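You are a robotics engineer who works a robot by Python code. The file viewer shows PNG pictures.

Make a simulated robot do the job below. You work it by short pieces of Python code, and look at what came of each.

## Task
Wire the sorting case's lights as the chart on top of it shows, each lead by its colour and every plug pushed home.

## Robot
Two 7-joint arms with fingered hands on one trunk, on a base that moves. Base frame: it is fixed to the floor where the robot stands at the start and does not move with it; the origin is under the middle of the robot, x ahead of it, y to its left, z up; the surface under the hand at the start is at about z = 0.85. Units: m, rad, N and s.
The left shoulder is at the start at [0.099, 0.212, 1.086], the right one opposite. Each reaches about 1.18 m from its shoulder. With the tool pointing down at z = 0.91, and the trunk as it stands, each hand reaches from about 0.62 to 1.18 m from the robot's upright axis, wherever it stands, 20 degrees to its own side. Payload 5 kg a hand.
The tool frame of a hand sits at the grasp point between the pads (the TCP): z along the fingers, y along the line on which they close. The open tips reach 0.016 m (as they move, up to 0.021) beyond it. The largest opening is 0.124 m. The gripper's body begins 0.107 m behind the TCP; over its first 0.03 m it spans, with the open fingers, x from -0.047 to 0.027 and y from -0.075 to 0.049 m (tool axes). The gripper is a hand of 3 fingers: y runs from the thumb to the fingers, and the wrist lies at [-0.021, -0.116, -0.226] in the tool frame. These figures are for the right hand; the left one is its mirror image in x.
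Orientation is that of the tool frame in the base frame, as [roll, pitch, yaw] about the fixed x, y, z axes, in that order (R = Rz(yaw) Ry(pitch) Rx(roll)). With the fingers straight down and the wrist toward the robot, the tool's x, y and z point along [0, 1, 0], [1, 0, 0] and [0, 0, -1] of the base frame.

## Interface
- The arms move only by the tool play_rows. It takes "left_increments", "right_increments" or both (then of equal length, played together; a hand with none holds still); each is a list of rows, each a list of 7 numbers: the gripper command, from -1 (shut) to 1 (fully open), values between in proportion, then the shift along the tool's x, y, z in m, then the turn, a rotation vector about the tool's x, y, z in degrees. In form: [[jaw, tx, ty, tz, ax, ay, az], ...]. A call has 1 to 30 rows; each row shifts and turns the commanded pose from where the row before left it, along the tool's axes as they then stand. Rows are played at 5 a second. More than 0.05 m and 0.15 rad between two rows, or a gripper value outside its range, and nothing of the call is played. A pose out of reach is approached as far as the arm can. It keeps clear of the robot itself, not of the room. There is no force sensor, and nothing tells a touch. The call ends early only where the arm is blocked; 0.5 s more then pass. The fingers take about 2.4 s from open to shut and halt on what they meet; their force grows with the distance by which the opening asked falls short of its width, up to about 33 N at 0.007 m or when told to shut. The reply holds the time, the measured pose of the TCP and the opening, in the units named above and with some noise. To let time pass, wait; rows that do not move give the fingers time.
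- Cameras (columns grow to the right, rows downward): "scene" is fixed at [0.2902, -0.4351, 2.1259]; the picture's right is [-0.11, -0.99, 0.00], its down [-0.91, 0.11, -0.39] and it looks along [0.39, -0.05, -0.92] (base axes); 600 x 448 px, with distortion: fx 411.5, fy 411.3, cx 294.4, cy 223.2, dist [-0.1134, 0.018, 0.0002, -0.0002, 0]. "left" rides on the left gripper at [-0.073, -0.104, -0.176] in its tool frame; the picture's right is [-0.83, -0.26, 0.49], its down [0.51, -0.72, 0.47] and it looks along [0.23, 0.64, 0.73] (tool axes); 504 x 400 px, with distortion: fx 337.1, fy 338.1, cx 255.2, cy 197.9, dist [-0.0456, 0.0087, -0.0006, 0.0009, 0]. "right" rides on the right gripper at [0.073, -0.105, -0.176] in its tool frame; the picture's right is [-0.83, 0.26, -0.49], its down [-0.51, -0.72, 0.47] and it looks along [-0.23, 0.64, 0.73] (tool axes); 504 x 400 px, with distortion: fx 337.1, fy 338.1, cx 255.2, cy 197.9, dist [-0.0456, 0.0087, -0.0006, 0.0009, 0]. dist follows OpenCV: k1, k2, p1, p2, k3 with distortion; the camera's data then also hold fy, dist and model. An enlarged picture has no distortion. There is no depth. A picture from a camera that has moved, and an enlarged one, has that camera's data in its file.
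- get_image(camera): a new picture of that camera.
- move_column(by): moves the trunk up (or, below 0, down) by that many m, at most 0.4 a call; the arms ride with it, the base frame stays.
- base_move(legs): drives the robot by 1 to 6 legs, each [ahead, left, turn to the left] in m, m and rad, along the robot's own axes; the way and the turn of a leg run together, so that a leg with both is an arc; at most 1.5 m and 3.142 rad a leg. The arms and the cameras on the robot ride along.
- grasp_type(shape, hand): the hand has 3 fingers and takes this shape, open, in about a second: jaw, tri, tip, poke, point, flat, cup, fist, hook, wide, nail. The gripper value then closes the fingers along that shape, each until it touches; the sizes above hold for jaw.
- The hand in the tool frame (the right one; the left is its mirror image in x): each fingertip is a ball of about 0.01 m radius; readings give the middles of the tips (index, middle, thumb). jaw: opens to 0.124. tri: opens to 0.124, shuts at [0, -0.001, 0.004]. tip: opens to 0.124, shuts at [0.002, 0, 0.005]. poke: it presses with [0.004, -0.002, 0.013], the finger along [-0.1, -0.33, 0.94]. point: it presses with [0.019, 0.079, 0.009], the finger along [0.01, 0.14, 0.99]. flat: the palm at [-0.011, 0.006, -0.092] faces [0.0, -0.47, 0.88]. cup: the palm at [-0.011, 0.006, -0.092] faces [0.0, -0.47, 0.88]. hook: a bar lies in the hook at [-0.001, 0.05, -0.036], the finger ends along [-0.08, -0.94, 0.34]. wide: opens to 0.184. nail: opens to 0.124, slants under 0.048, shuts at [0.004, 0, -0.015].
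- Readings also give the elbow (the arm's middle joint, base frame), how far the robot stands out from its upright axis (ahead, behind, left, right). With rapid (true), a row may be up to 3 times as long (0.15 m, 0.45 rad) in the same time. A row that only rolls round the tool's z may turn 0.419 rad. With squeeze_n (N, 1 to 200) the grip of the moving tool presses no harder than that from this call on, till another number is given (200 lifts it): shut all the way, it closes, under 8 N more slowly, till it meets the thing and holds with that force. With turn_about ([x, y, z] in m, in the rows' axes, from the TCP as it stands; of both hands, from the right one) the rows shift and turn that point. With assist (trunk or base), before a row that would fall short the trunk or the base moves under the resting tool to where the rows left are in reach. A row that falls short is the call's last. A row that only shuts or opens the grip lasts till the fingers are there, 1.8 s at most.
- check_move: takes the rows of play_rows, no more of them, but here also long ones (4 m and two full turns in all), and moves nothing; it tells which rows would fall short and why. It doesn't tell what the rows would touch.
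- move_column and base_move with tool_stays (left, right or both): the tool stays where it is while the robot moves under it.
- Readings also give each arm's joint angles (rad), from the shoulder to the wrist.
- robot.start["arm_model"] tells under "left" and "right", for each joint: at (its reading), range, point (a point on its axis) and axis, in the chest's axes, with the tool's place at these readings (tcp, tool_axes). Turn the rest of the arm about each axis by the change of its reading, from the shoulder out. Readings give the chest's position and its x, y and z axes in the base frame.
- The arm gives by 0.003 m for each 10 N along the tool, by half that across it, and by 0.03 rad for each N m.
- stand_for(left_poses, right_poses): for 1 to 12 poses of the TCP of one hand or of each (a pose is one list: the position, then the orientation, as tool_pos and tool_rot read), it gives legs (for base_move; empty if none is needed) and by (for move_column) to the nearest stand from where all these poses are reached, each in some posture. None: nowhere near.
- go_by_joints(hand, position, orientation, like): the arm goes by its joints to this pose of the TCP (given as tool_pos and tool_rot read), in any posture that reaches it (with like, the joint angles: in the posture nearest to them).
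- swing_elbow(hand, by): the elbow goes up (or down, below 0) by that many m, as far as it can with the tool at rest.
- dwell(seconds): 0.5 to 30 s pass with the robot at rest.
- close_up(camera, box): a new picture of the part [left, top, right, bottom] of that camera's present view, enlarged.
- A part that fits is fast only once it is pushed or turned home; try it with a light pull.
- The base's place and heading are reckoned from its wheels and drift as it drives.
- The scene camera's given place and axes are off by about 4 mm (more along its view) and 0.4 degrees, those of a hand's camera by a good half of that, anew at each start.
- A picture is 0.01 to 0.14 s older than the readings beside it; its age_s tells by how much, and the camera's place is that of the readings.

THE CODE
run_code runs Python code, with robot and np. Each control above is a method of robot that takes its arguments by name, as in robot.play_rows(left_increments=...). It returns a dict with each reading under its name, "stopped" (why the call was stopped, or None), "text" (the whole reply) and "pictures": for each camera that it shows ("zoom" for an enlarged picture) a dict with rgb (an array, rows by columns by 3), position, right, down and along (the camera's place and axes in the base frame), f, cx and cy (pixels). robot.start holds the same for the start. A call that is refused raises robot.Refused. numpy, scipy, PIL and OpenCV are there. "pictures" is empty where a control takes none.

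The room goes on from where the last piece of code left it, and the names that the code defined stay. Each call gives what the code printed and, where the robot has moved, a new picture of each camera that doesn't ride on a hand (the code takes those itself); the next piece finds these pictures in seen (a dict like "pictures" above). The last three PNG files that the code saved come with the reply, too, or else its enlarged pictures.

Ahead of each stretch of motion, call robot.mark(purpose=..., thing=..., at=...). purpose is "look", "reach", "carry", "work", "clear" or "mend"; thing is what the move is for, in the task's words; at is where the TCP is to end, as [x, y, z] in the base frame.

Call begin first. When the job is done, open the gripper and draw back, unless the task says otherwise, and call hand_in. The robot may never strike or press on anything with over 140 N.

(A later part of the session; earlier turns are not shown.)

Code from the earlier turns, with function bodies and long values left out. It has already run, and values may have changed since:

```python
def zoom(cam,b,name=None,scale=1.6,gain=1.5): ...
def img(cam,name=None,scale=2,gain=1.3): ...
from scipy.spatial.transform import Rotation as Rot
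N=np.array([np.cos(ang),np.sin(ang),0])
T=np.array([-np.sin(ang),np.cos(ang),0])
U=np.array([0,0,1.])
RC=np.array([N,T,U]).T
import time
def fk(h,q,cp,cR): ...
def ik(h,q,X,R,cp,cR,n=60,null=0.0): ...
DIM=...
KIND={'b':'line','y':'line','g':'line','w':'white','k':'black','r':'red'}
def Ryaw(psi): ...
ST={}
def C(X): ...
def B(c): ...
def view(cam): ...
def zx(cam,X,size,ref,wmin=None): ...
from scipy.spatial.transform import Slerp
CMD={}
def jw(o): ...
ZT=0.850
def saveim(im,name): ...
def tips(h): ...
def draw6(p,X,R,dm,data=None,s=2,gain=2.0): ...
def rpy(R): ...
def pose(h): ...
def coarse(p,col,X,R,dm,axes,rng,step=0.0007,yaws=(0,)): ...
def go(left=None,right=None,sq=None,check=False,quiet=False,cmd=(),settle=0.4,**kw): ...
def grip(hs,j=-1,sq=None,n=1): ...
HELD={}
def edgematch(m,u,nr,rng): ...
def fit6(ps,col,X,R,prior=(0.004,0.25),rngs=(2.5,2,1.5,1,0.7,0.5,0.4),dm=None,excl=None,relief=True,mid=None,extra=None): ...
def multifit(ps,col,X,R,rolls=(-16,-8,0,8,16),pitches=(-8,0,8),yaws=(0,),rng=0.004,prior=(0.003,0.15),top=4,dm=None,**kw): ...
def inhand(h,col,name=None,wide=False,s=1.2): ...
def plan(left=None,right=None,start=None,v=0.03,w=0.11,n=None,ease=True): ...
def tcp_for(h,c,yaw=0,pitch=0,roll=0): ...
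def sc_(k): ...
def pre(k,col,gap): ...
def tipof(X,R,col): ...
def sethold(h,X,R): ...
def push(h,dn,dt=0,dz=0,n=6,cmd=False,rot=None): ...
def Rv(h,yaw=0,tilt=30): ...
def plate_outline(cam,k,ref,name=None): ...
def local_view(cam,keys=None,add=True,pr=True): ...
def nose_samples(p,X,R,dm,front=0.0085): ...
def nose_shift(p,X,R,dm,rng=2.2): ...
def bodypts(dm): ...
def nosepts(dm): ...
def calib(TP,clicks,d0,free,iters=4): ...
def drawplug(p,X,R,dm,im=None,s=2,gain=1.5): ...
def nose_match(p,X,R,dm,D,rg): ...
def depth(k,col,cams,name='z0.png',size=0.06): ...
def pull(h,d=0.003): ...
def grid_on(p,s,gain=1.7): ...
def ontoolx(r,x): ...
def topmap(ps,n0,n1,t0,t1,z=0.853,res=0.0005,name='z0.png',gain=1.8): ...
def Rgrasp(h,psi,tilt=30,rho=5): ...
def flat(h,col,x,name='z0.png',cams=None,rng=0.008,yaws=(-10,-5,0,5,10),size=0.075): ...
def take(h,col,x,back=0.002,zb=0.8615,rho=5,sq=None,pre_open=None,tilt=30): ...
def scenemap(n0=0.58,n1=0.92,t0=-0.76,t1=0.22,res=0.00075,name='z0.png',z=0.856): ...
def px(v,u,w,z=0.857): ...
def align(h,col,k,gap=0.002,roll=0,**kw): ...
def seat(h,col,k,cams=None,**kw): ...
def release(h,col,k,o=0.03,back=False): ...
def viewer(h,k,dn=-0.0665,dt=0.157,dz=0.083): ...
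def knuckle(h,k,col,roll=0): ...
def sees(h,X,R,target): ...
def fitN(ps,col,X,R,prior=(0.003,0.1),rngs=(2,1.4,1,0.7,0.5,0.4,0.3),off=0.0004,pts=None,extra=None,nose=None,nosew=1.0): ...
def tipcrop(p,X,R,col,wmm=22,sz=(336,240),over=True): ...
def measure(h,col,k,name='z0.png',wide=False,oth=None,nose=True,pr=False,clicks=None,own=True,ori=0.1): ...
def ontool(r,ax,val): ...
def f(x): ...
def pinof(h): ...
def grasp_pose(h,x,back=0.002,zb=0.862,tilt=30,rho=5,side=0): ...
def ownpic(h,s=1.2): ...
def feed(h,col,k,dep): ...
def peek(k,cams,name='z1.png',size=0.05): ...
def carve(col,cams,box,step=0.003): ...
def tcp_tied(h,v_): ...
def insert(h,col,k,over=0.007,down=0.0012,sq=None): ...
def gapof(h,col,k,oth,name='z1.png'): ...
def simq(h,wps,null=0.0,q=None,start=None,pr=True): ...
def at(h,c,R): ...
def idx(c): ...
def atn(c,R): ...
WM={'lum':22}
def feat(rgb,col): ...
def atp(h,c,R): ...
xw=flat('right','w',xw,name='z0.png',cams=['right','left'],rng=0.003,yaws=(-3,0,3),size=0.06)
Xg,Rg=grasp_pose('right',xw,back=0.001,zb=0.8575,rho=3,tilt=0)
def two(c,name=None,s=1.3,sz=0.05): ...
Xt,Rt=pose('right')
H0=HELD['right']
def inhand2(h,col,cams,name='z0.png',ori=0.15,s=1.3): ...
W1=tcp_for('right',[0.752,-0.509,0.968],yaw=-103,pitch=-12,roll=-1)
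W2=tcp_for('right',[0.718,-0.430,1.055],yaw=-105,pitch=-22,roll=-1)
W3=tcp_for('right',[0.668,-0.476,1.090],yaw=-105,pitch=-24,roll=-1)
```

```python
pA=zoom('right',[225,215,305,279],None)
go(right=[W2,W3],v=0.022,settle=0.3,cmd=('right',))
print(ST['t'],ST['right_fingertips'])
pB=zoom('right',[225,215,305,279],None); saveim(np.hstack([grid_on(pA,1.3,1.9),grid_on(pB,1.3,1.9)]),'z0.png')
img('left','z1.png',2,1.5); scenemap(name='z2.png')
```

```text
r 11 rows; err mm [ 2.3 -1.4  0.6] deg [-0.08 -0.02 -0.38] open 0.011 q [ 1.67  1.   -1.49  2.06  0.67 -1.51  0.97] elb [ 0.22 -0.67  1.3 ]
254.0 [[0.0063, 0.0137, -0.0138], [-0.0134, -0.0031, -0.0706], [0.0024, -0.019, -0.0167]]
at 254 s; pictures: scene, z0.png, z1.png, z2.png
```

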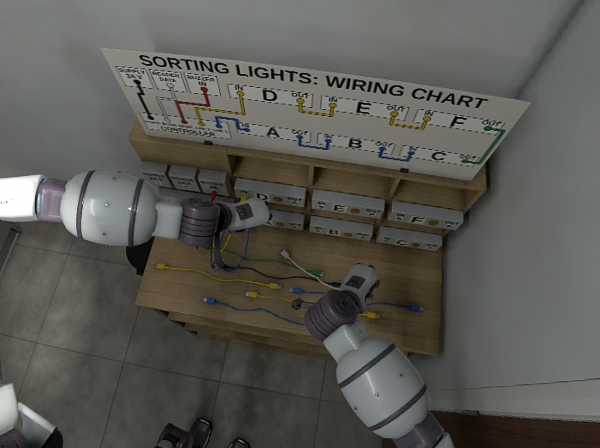

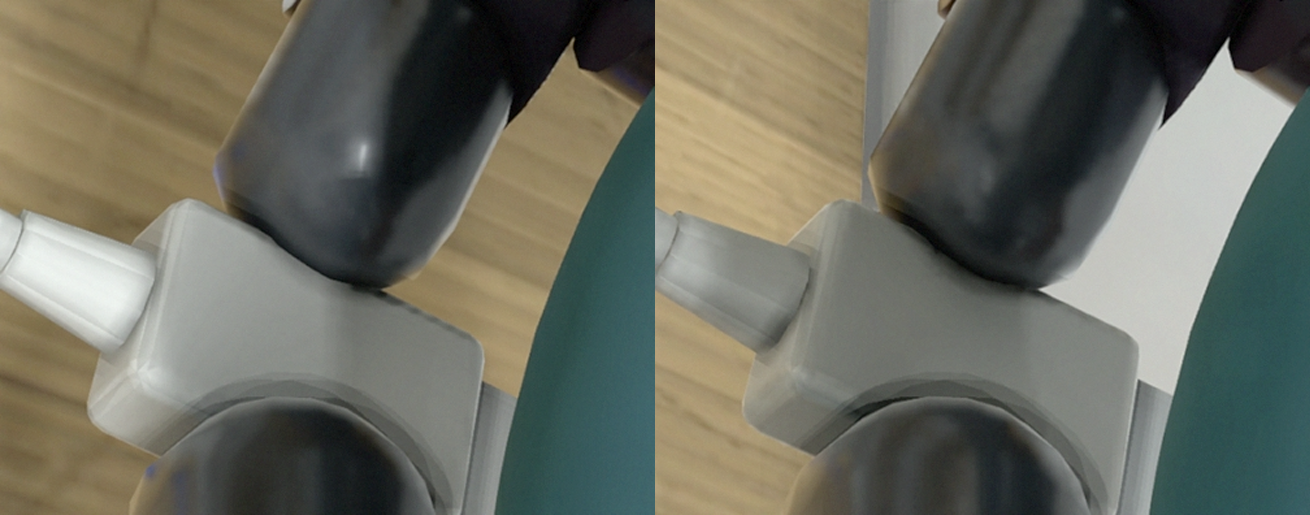

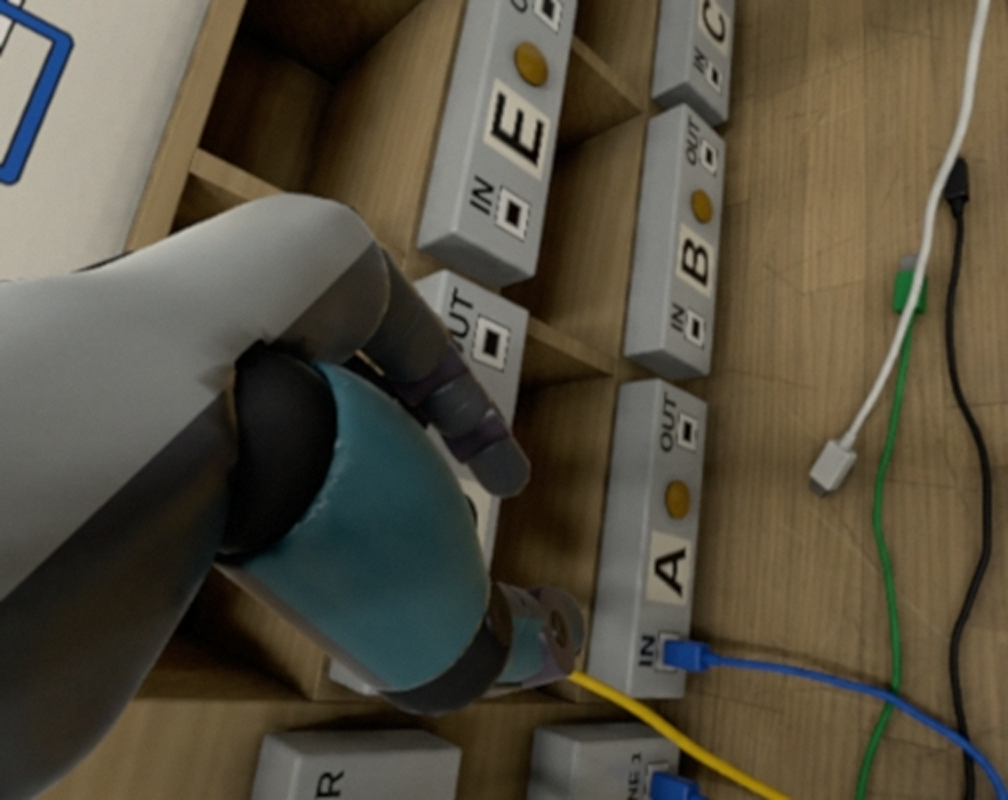

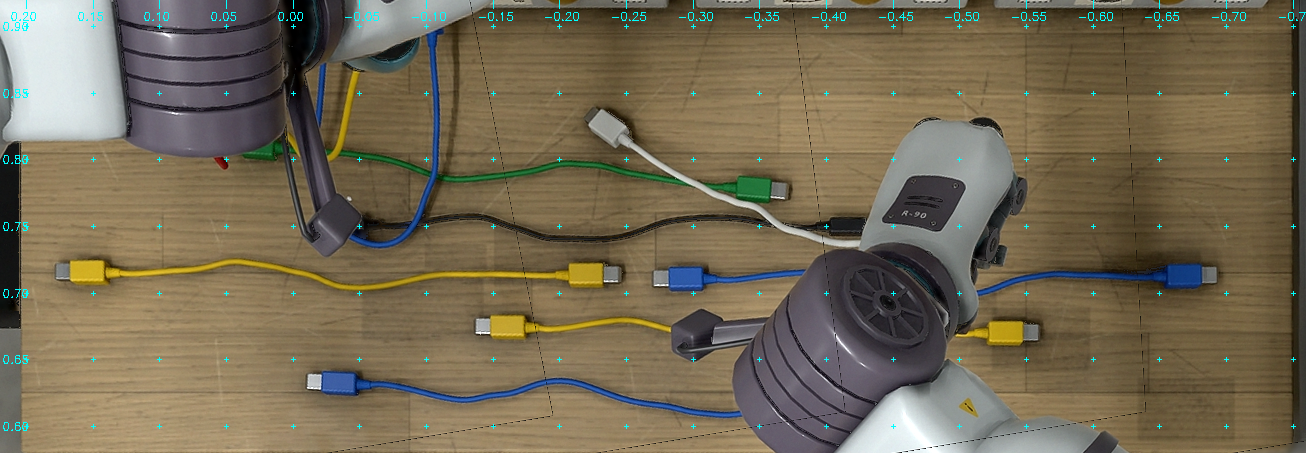

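```python
WM['lum']=30
def Rplug(yaw,pitch=0,roll=0): return RC@Rot.from_euler('xyz',[roll,pitch,yaw],degrees=True).as_matrix()
def free6(col,cams,c,yaw,pitch,roll=0,name='z0.png',rng=0.007,yaws=(-8,0,8),pitches=(-10,0,10),rolls=(-10,0,10),s=1.3):
    dm=DIM[KIND[col]]; X=B(c); R=Rplug(yaw,pitch,roll)
    ps=[q for q in (zx(cm,X,0.06 if cm!='scene' else 0.08,local_view(cm,pr=False)) for cm in cams) if q is not None]
    X,R,q,data=multifit(ps[:1],col,X,R,rolls=rolls,pitches=pitches,yaws=yaws,rng=rng,top=3); ofs=[np.zeros(3)]
    if len(ps)>1:
        p2=ps[1]; los=X-ps[0]['position']; los/=np.linalg.norm(los); ds=np.arange(-0.012,0.0121,0.0007)
        sc=[coarse(p2,col,X+d_*los,R,dm,[p2['right'],p2['down']],0.0012,step=0.0006)[0]-abs(d_)*5 for d_ in ds]; X=X+ds[np.argmax(sc)]*los
        X,R,q,data,ofs=fitN(ps,col,X,R,prior=(0.004,0.2),rngs=(2,1.5,1.0,0.7,0.5,0.4),off=0.0007)
    low=(X+nosepts(dm)@R.T)[:,2].min()-ZT
    print(col,'plug',C(X),rpy(R),'nose over table mm',round(low*1e3,1),{k:q[k] for k in q if k!='sd'})
    saveim(np.hstack([draw6(p,X+f,R,dm,data,s=s,gain=1.8)[:int(396*s)] for p,f in zip(ps,ofs)]),name); return X,R
XL,RL=free6('w',['left','scene'],[0.820,-0.236,0.865],55,30)
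```

```text
w plug [ 0.8219 -0.2374  0.8602] [-0.8 20.4 49.2] nose over table mm 0.4 {'n': [156, 47], 'inl': 200, 'off': array([-0.1,  0. ,  0.1,  0. ])}
at 254 s; pictures: z0.png
```

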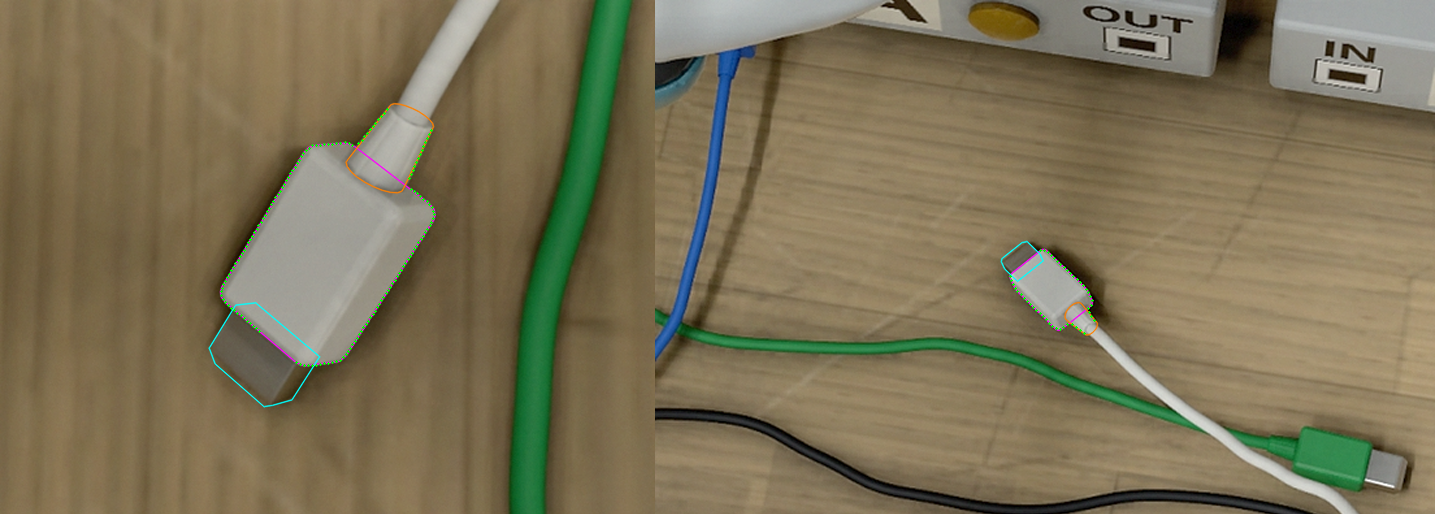

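```python
def grasp6(h,X,R,back=0.0035,up=0.0,tilt=35,rho=5):
    Rt=R@RC.T@Rgrasp(h,0.0,tilt,rho); return X-back*R[:,0]+up*R[:,2]-Rt@pinof(h),Rt
print(np.abs(Ryaw(0.0)-RC).max())
Xg,Rg=grasp6('left',XL+0.004*U,Rplug(49,28))
W4=(W3[0]+0.026*N+0.038*T+0.042*U,W3[1])
La=atp('left',[0.812,-0.225,1.01],Rv('left',46,10)); Lb=(Xg+0.03*U,Rg,jw(0.028))
simq('left',[La,Lb]); simq('right',[W4])
robot.mark(purpose='reach',thing='white lead, left plug',at=Xg.tolist())
go(left=[La,Lb],right=[W4],v=0.03,settle=0.5,cmd=('left','right'))
print(ST['t'],ST['right_fingertips'],tips('left')[[0,2]].round(4))
XL,RL=free6('w',['left','scene'],C(XL)+[0,0,0.003],49,28)
img('left','z1.png',2,1.5);
```

```text
0.0
l [ 0.812 -0.226  1.014] err 0.0000 margin 0.54 q [ 2.02  0.47 -2.03  1.73  0.98 -0.88  1.04] elb [0.64 0.25 1.41] wrist [ 0.72 -0.16  1.24] cam [ 0.67 -0.23  1.18]
l [ 0.82 -0.24  0.9 ] err 0.0000 margin 0.54 q [ 1.82  0.44 -2.03  1.64  0.68 -0.84  1.29] elb [0.65 0.23 1.32] wrist [ 0.71 -0.16  1.12] cam [ 0.67 -0.24  1.06]
r [ 0.695 -0.445  1.123] err 0.0000 margin 0.42 q [ 1.73  0.9  -1.46  2.03  0.72 -1.59  0.97] elb [ 0.27 -0.65  1.31] wrist [ 0.59 -0.35  1.33] cam [ 0.62 -0.29  1.25]
l 11 rows; err mm [ 2.  -2.7 -0.5] deg [ 0.29  0.06 -0.05] open 0.0279 q [ 1.82  0.43 -2.03  1.63  0.69 -0.83  1.28] elb [0.65 0.23 1.31]
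r 11 rows; err mm [ 1.4  0.1 -0.9] deg [-0.01  0.05 -0.33] open 0.011 q [ 1.72  0.9  -1.45  2.02  0.72 -1.6   0.97] elb [ 0.27 -0.65  1.31]
256.8 [[0.0063, 0.0137, -0.0138], [-0.0134, -0.0031, -0.0706], [0.0024, -0.019, -0.0167]] [[ 0.8389 -0.2583  0.8965]
 [ 0.8026 -0.228   0.8952]]
w plug [ 0.822  -0.2372  0.8614] [-0.1 24.2 48.6] nose over table mm 0.4 {'n': [92, 17], 'inl': 109, 'off': array([ 0.2, -0. , -0. , -0.2])}
at 257 s; pictures: scene, z0.png, z1.png
```

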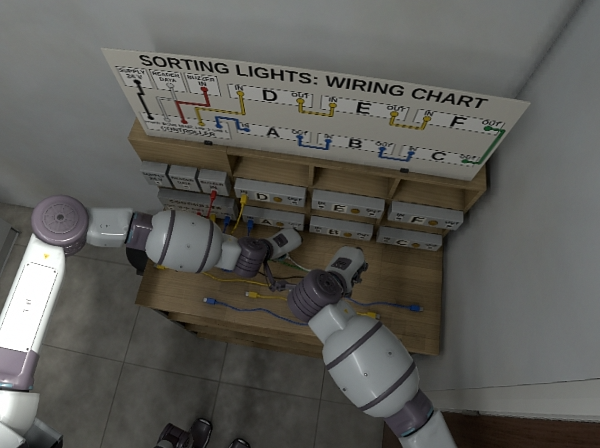

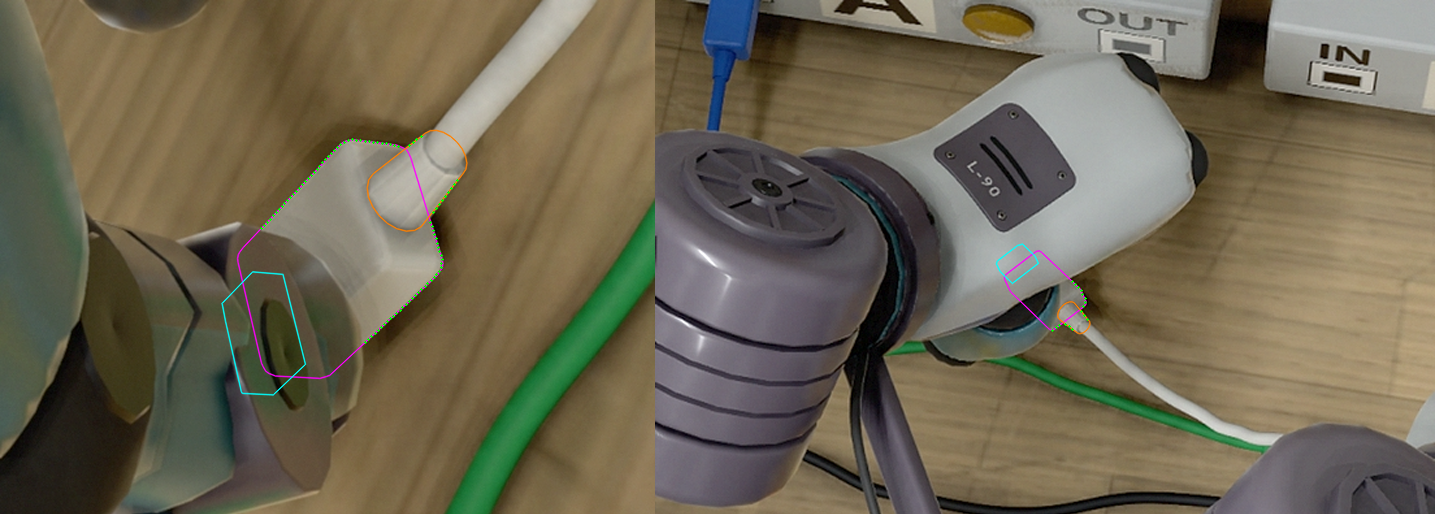

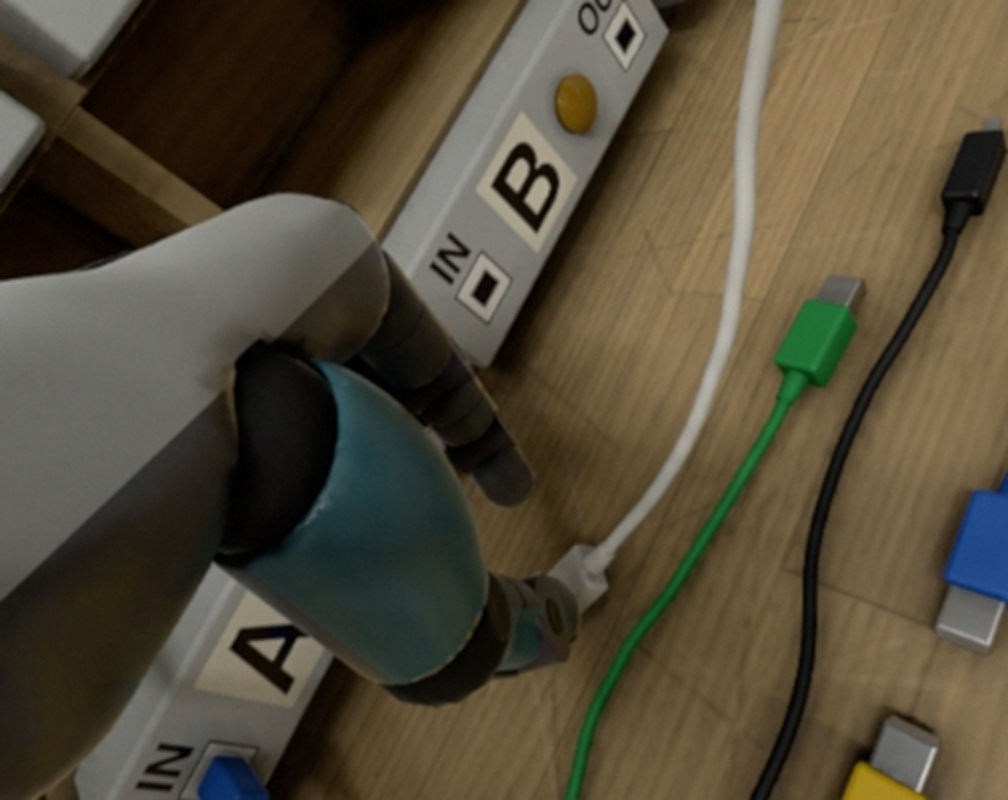

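```python
RL=Rplug(48.8,24.2); Xg,Rg=grasp6('left',XL,RL,back=0.0035,up=0.0008,tilt=35,rho=4)
go(left=[(Xg+0.012*U,Rg,jw(0.025),0.012),(Xg,Rg,None,0.006)]); print(tips('left')[[0,2]].round(4).tolist())
grip(['left'],sq=18); tp=tips('left')[[0,2]]; print(tp.round(4).tolist())
sethold('left',XL+RL[:,1]*((B(tp.mean(0))-XL)@RL[:,1]),RL); WM['lum']=45
X,R=inhand2('left','w',['left','right'])
print(ST['right_opening'],ST['right_fingertips'])
```

```text
l 5 rows; err mm [-2.5  0.2  0.9] deg [-0.11 -0.08  0.26] open 0.027 q [ 1.78  0.4  -2.06  1.6   0.63 -0.87  1.29] elb [0.65 0.21 1.3 ]
[[0.8341, -0.2548, 0.865], [0.8006, -0.2259, 0.8644]]
l open 0.011 tips [-0.0035, 0.0154, 0.0042] [0.0014, -0.0169, 0.0031] dev [-1.6  2.4  1.4]
[[0.8286, -0.2497, 0.8656], [0.8065, -0.2256, 0.8655]]
l plug [ 0.8194 -0.236   0.8628] [ 1.6 23.5 41.9] tips in plug [[-3.2, -16.3, 2.1], [-3.5, 16.4, 0.9]] {'n': 51, 'med': 0.021}
0.011 [[0.0063, 0.0137, -0.0138], [-0.0134, -0.0031, -0.0706], [0.0024, -0.019, -0.0167]]
at 260 s; pictures: scene, z0.png
```

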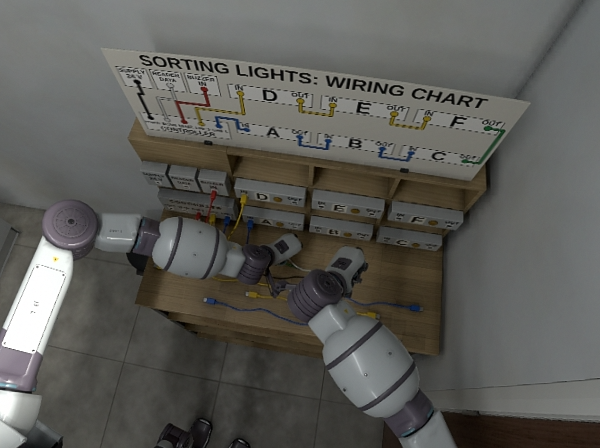

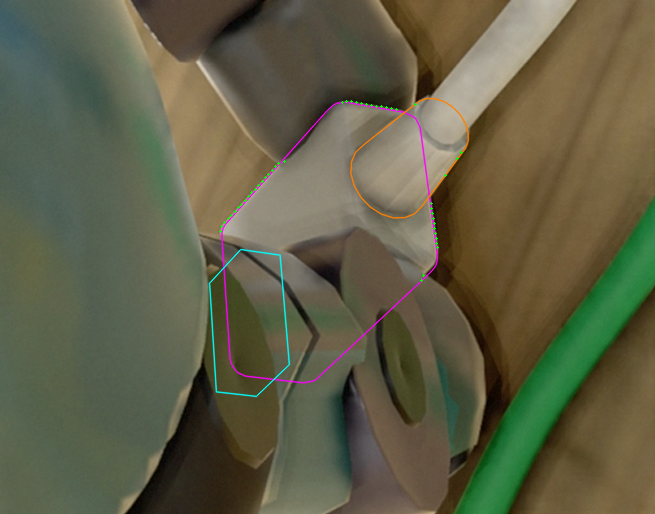

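```python
HELD['right']=(H0[0]+np.array([0,-0.0012,-0.0006]),H0[1])
X,R=inhand2('right','w',['right','scene'],name='z1.png')
def armpts(h,q):
    cp=np.array(ST['chest position']); cR=np.array(ST['chest axes']).T; t_,R_,P_,A_=fk(h,q,cp,cR)
    el,wr=P_[3],P_[5]; s=1 if h=='right' else -1
    S=[(el+(wr-el)*u,r) for u,r in((0,.07),(.25,.06),(.5,.08),(.65,.08),(.82,.05),(1,.055))]
    S+=[(t_+R_@np.array([s*x,y,z]),r) for x,y,z,r in((-.015,-.075,-.175,.045),(-.005,-.03,-.135,.038),(-.003,.02,-.10,.033),(0,.035,-.05,.025),(.005,-.045,-.07,.022),(0,0,-0.005,.018),(.073,-.105,-.19,.024),(.04,-.11,-.2,.012))]
    return S
def simboth(left=None,right=None,cmd=(),**kw):
    start={h:(CMD[h] if h in cmd else pose(h)) for h,w_ in(('left',left),('right',right)) if w_}
    P,R_=plan(left,right,start=start,**kw); n=len(next(iter(R_.values())))
    cp=np.array(ST['chest position']); cR=np.array(ST['chest axes']).T; q={h:np.array(ST[h+'_joint angles']) for h in('left','right')}; out=[]
    for i in range(1,n+1):
        m={};e={}
        for h in P: q[h],e[h],_,m[h]=ik(h,q[h],P[h][i][0],P[h][i][1],cp,cR,n=20,null=0.003)
        A_,B_=armpts('left',q['left']),armpts('right',q['right'])
        d=min((np.linalg.norm(a-b)-ra-rb,j,k) for j,(a,ra) in enumerate(A_) for k,(b,rb) in enumerate(B_))
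        wall=min(C(b)[1]-rb for b,rb in B_)+0.765; ch=''
        if len(P)==2:
            E=[P[h][i][0]+P[h][i][1]@(HELD[h][0]-0.024*HELD[h][1][:,0]) for h in P]; ch=f'chord {np.linalg.norm(E[0]-E[1]):.3f}'
        out.append(f"{i}: gap {d[0]:.3f}({d[1]},{d[2]}) wall {wall:.3f} {ch} marg "+' '.join(f'{m[h]:.2f}'+('!' if e[h]>0.002 else '') for h in P)+' q6 '+' '.join(f'{q[h][5]:.2f}' for h in P))
    print('\n'.join(out[::max(1,n//12)]+out[-1:])); return q
Lw=[tcp_for('left',[0.812,-0.235,0.93],yaw=46,pitch=12),tcp_for('left',[0.805,-0.240,1.03],yaw=52,pitch=3),tcp_for('left',[0.808,-0.268,1.095],yaw=55,pitch=0)]
Rw=[tcp_for('right',[0.745,-0.485,1.04],yaw=-98,pitch=-3),tcp_for('right',[0.790,-0.505,0.92],yaw=-90,pitch=16),tcp_for('right',[0.800,-0.505,0.8625],yaw=-88,pitch=22)]
q_=simboth(Lw,Rw,v=0.025)
Xg,Rg=grasp6('right',B([0.8,-0.505,0.861]),Rplug(-88,23),tilt=48,rho=3)
simq('right',[(Xg,Rg)],q=q_['right'],start=Rw[-1]);
```

```text
r plug [ 0.6946 -0.4365  1.131 ] [ -10.3  -27.  -106.5] tips in plug [[-1.4, 16.3, 6.9], [1.7, -16.2, 1.5]] {'n': [80, 4], 'inl': 70, 'off': array([ 0.4,  0.1, -0.6,  0.1])}
1: gap 0.141(5,12) wall 0.043 chord 0.311 marg 0.52 0.44 q6 -0.89 -1.57
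2: gap 0.137(5,12) wall 0.038 chord 0.300 marg 0.53 0.50 q6 -0.93 -1.48
3: gap 0.131(5,12) wall 0.030 chord 0.284 marg 0.53 0.53 q6 -0.99 -1.34
4: gap 0.127(5,12) wall 0.025 chord 0.268 marg 0.54 0.56 q6 -1.05 -1.18
5: gap 0.125(5,12) wall 0.021 chord 0.254 marg 0.54 0.59 q6 -1.11 -1.02
6: gap 0.127(5,12) wall 0.019 chord 0.241 marg 0.55 0.64 q6 -1.17 -0.86
7: gap 0.117(12,12) wall 0.020 chord 0.230 marg 0.56 0.70 q6 -1.23 -0.75
8: gap 0.111(12,12) wall 0.023 chord 0.223 marg 0.57 0.77 q6 -1.28 -0.66
9: gap 0.110(12,12) wall 0.026 chord 0.221 marg 0.58 0.84 q6 -1.33 -0.56
10: gap 0.116(12,12) wall 0.030 chord 0.226 marg 0.59 0.92 q6 -1.38 -0.46
11: gap 0.129(12,12) wall 0.035 chord 0.236 marg 0.58 1.00 q6 -1.43 -0.38
12: gap 0.144(12,12) wall 0.040 chord 0.250 marg 0.54 1.07 q6 -1.47 -0.33
13: gap 0.158(12,12) wall 0.048 chord 0.265 marg 0.50 1.12 q6 -1.50 -0.32
14: gap 0.173(12,12) wall 0.056 chord 0.281 marg 0.47 1.04 q6 -1.54 -0.34
15: gap 0.184(12,12) wall 0.062 chord 0.293 marg 0.45 0.97 q6 -1.56 -0.36
16: gap 0.188(12,12) wall 0.062 chord 0.297 marg 0.44 0.96 q6 -1.56 -0.37
16: gap 0.188(12,12) wall 0.062 chord 0.297 marg 0.44 0.96 q6 -1.56 -0.37
r [ 0.802 -0.512  0.85 ] err 0.0001 margin 0.82 q [ 1.54  0.77 -1.75  1.52  0.48 -0.9   0.85] elb [ 0.31 -0.61  1.23] wrist [ 0.67 -0.44  1.06] cam [ 0.69 -0.37  0.97]
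at 260 s; pictures: z1.png
```

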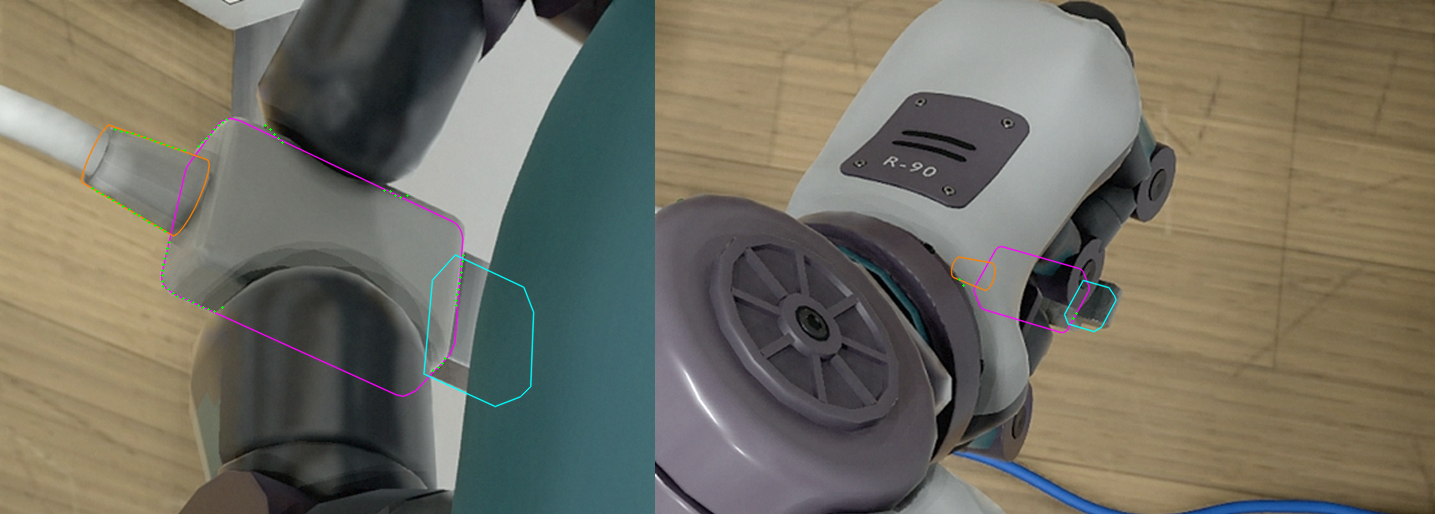

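```python
Rrel=Rgrasp('right',np.radians(-102.6),0,3).T@Rplug(-100.1,-2.1,-1.1)
HELD['right']=(np.array([0.00435,-0.00265,-0.01525])-Rrel@np.array([-0.00145,-0.0001,0.0044]),Rrel)
Lw=[tcp_for('left',[0.812,-0.228,0.93],yaw=46,pitch=12),tcp_for('left',[0.808,-0.225,1.03],yaw=52,pitch=3),tcp_for('left',[0.812,-0.247,1.100],yaw=55,pitch=0)]
Rw=[tcp_for('right',[0.775,-0.455,1.04],yaw=-98,pitch=-8),tcp_for('right',[0.803,-0.485,0.915],yaw=-90,pitch=14),tcp_for('right',[0.808,-0.490,0.8615],yaw=-88,pitch=22)+(None,0.014)]
q_=simboth(Lw,Rw,v=0.025)
```

```text
1: gap 0.139(5,12) wall 0.046 chord 0.312 marg 0.52 0.43 q6 -0.88 -1.58
2: gap 0.129(5,12) wall 0.046 chord 0.297 marg 0.52 0.48 q6 -0.92 -1.52
3: gap 0.113(5,12) wall 0.047 chord 0.275 marg 0.53 0.57 q6 -0.98 -1.44
4: gap 0.100(5,12) wall 0.048 chord 0.254 marg 0.54 0.63 q6 -1.04 -1.34
5: gap 0.090(5,12) wall 0.048 chord 0.234 marg 0.54 0.68 q6 -1.10 -1.25
6: gap 0.085(5,12) wall 0.048 chord 0.218 marg 0.55 0.72 q6 -1.16 -1.16
7: gap 0.086(5,12) wall 0.048 chord 0.206 marg 0.56 0.77 q6 -1.22 -1.06
8: gap 0.095(5,12) wall 0.048 chord 0.200 marg 0.57 0.83 q6 -1.27 -0.96
9: gap 0.093(12,12) wall 0.049 chord 0.203 marg 0.58 0.89 q6 -1.32 -0.85
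10: gap 0.101(12,12) wall 0.052 chord 0.214 marg 0.59 0.96 q6 -1.37 -0.76
11: gap 0.116(12,12) wall 0.055 chord 0.230 marg 0.59 1.04 q6 -1.42 -0.68
12: gap 0.134(12,12) wall 0.059 chord 0.248 marg 0.55 1.10 q6 -1.46 -0.62
13: gap 0.147(12,12) wall 0.064 chord 0.264 marg 0.52 1.15 q6 -1.49 -0.60
14: gap 0.161(12,12) wall 0.069 chord 0.280 marg 0.49 1.20 q6 -1.52 -0.59
15: gap 0.174(12,12) wall 0.074 chord 0.294 marg 0.47 1.23 q6 -1.54 -0.59
16: gap 0.182(12,12) wall 0.078 chord 0.302 marg 0.45 1.21 q6 -1.56 -0.59
17: gap 0.185(12,12) wall 0.079 chord 0.305 marg 0.44 1.20 q6 -1.56 -0.60
17: gap 0.185(12,12) wall 0.079 chord 0.305 marg 0.44 1.20 q6 -1.56 -0.60
at 260 s; pictures: none, as the robot has not moved
```

```python
robot.mark(purpose='carry',thing='white lead (stand the right plug on its nose to take it slanted)',at=Rw[-1][0].tolist())
go(Lw,Rw,v=0.025,settle=0.4)
print(ST['t'],ST['right_fingertips'],ST['left_fingertips'])
WM['lum']=45
X,R=inhand2('right','w',['right','left'],name='z0.png')
print('nose over table',((X+nosepts(DIM['white'])@R.T)[:,2].min()-ZT)*1e3)
img('left','z1.png',2,1.5); scenemap(name='z2.png')
```

```text
l 17 rows; err mm [ 1.3 -1.8 -1.4] deg [-0.05  0.13 -0.15] open 0.0106 q [ 2.08  0.24 -1.99  1.72  0.82 -1.49  1.25] elb [0.64 0.13 1.44]
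r 17 rows; err mm [ 1.7 -0.9 -1.3] deg [-0.21 -0.15 -0.07] open 0.0111 q [ 1.28  0.82 -1.3   1.24  1.66 -0.58  0.04] elb [ 0.26 -0.62  1.16]
263.7 [[0.0063, 0.0137, -0.0138], [-0.0134, -0.0031, -0.0706], [0.0024, -0.019, -0.0167]] [[-0.0035, 0.0154, 0.0042], [0.0134, -0.0016, -0.0716], [0.0, -0.0155, 0.0034]]
r plug [ 0.8097 -0.4896  0.8596] [ -1.7  19.7 -87.8] tips in plug [[-1.6, 16.1, 5.8], [0.8, -16.8, 5.1]] {'n': 100, 'med': 0.038}
nose over table -0.0816428228807009
at 264 s; pictures: scene, z0.png, z1.png, z2.png
```

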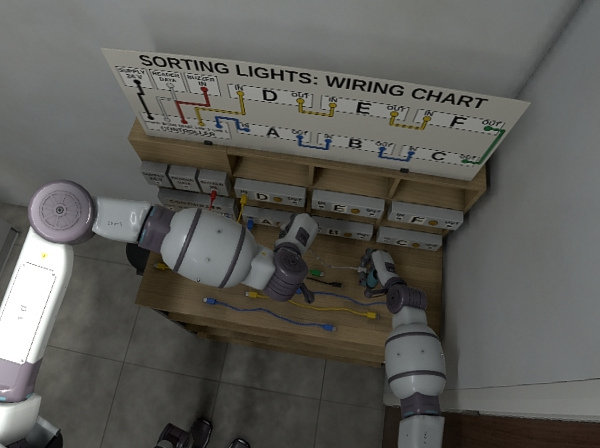

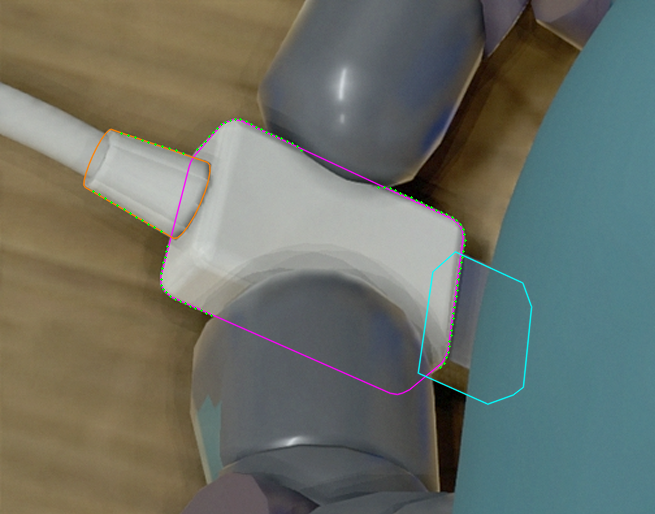

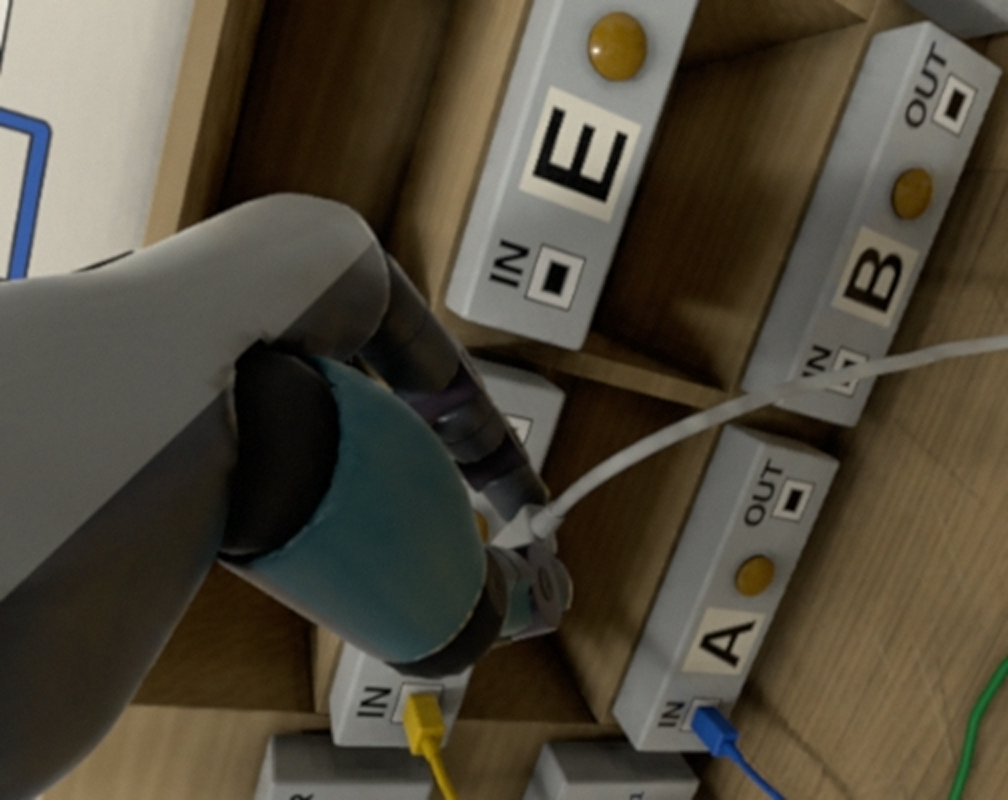

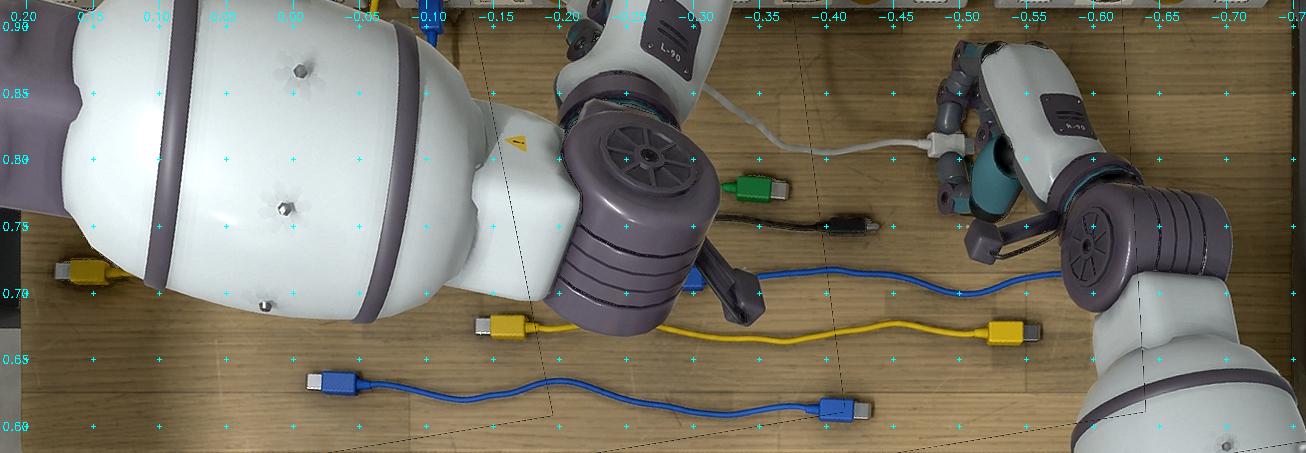

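```python
robot.mark(purpose='reach',thing='white lead, right plug (take it slanted, at mid-height)',at=pose('right')[0].tolist())
grip(['right'],j=jw(0.027)); time.sleep(0.5); WM['lum']=45
XR,RR=free6('w',['right','scene'],C(X),-88,18,rng=0.005,yaws=(-4,0,4),pitches=(-8,0,8),rolls=(-8,0,8))
```

```text
r open 0.0292 tips [0.0041, 0.0239, -0.015] [0.0016, -0.0251, -0.0167] dev [ 1.7 -0.7 -1.4]
w plug [ 0.8066 -0.4905  0.8618] [  7.8  23.6 -76.6] nose over table mm 0.3 {'n': [130, 48], 'inl': 171, 'off': array([ 0.,  0., -0., -0.])}
at 268 s; pictures: scene, z0.png
```

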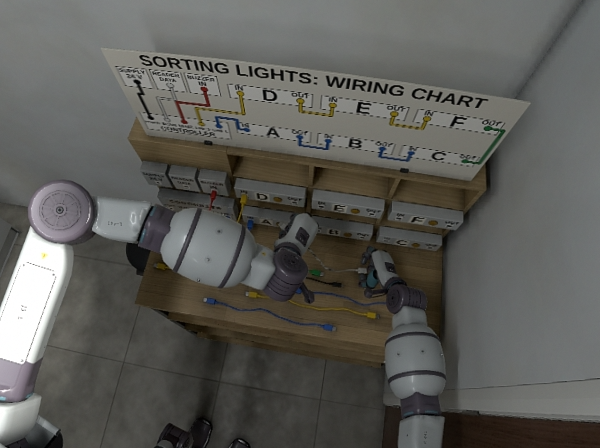

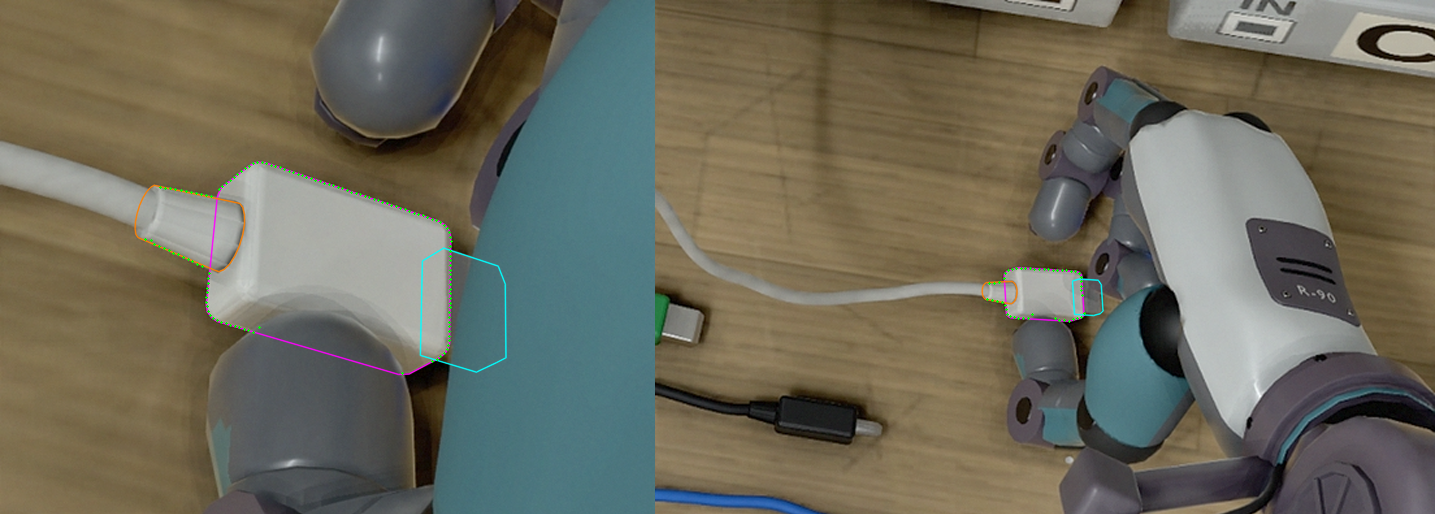

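```python
Xg,Rg=grasp6('right',XR,Rplug(-77,23.6,5),back=0.004,up=0.0012,tilt=48,rho=3)
X0,R0=pose('right'); P0=X0+R0@pinof('right'); P1=Xg+Rg@pinof('right'); Rm=Slerp([0,1],Rot.from_matrix([R0,Rg]))(0.5).as_matrix()
wp=[((P0+P1)/2+0.001*U-Rm@pinof('right'),Rm),(Xg,Rg)]
simboth(None,wp)
go(right=wp); print(tips('right')[[0,2]].round(4).tolist())
XR,RR=free6('w',['right','scene'],C(XR),-77,23,6,rng=0.005,yaws=(-4,0,4),pitches=(-5,0,5),rolls=(-6,0,6))
print(((np.array([B(c) for c in tips('right')[[0,2]]])-XR)@RR*1e3).round(1))
```

```text
1: gap 0.181(12,12) wall 0.077  marg 1.21 q6 -0.57
2: gap 0.174(12,12) wall 0.074  marg 1.22 q6 -0.56
3: gap 0.165(12,12) wall 0.070  marg 1.17 q6 -0.54
4: gap 0.159(12,12) wall 0.069  marg 1.13 q6 -0.56
5: gap 0.153(12,3) wall 0.069  marg 1.09 q6 -0.59
6: gap 0.140(12,5) wall 0.070  marg 1.05 q6 -0.64
7: gap 0.127(12,5) wall 0.072  marg 1.01 q6 -0.70
8: gap 0.117(12,5) wall 0.075  marg 0.98 q6 -0.75
9: gap 0.112(12,5) wall 0.077  marg 0.97 q6 -0.79
10: gap 0.111(12,5) wall 0.078  marg 0.96 q6 -0.80
10: gap 0.111(12,5) wall 0.078  marg 0.96 q6 -0.80
r 10 rows; err mm [-1.7  1.6  0.9] deg [ 0.08 -0.19  0.12] open 0.0288 q [ 1.35  0.82 -1.48  1.56  0.4  -0.79  0.65] elb [ 0.26 -0.62  1.18]
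[[0.8283, -0.4816, 0.8684], [0.7821, -0.4895, 0.8648]]
w plug [ 0.8052 -0.4911  0.8629] [ 20.   25.8 -71.7] nose over table mm -0.3 {'n': [93, 5], 'inl': 91, 'off': array([-0.1,  0.2,  0. , -0.3])}
[[ -4.   24.8  -4.6]
 [ -8.7 -20.9   5.3]]
at 271 s; pictures: scene, z0.png
```

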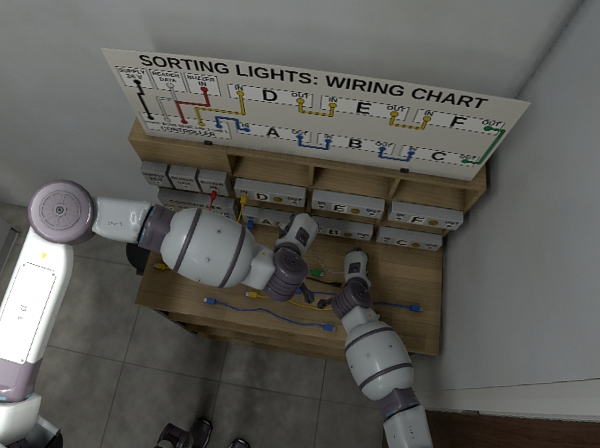

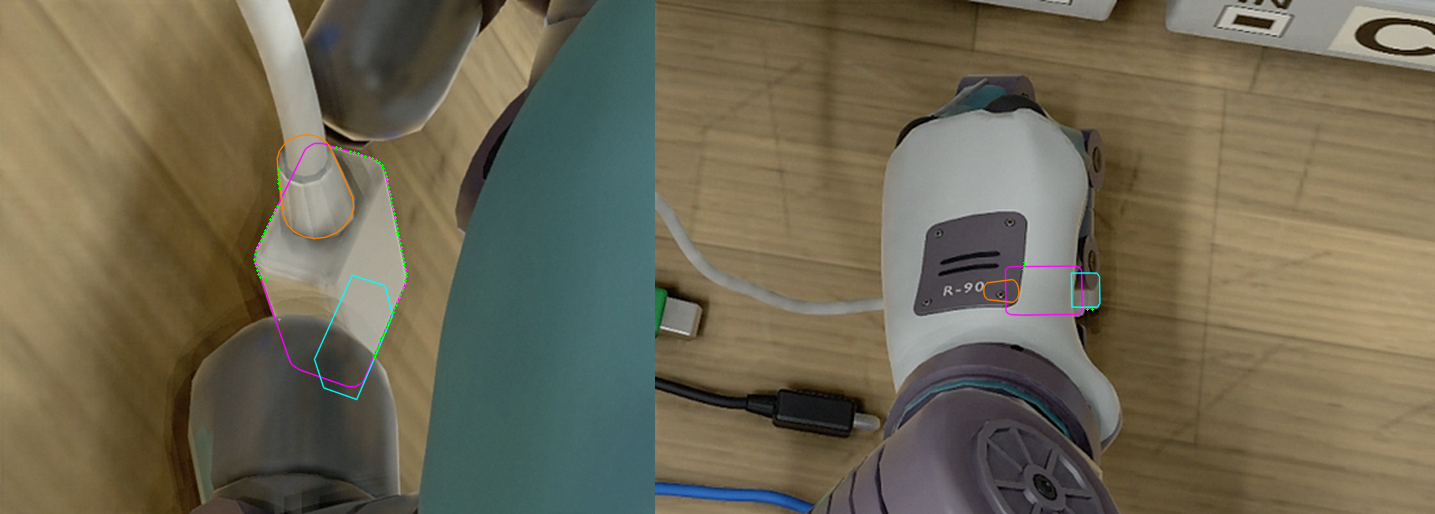

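```python
Lw=[tcp_for('left',[0.815,-0.247,1.100],yaw=58,pitch=0,roll=17)]
simboth(Lw,None); go(Lw,cmd=('left',),settle=0.8)
XR,RR=free6('w',['right'],C(XR),-76,24,6,rng=0.005,yaws=(-5,0,5),pitches=(-4,0,4),rolls=(-8,0,8,16),s=2)
print(((np.array([B(c) for c in tips('right')[[0,2]]])-XR)@RR*1e3).round(1))
saveim(grid_on(zx('scene',XR+0.03*T,0.12,view('scene')),2,1.6),'z1.png')
```

```text
1: gap 0.112(12,5) wall 0.075  marg 0.51 q6 -1.49
2: gap 0.114(12,5) wall 0.075  marg 0.50 q6 -1.50
3: gap 0.116(12,5) wall 0.075  marg 0.49 q6 -1.52
4: gap 0.117(12,5) wall 0.075  marg 0.47 q6 -1.54
4: gap 0.117(12,5) wall 0.075  marg 0.47 q6 -1.54
l 4 rows; err mm [ 0.5 -0.1 -2.5] deg [-0.25  0.03  0.11] open 0.0113 q [ 2.06  0.18 -1.94  1.5   1.11 -1.52  0.96] elb [0.63 0.11 1.44]
w plug [ 0.8081 -0.4901  0.8595] [ -0.3  22.4 -77.7] nose over table mm -0.9 {'n': 97, 'med': 0.018}
[[ -7.   21.8   6.8]
 [ -7.6 -25.1   2.4]]
at 272 s; pictures: scene, z0.png, z1.png
```

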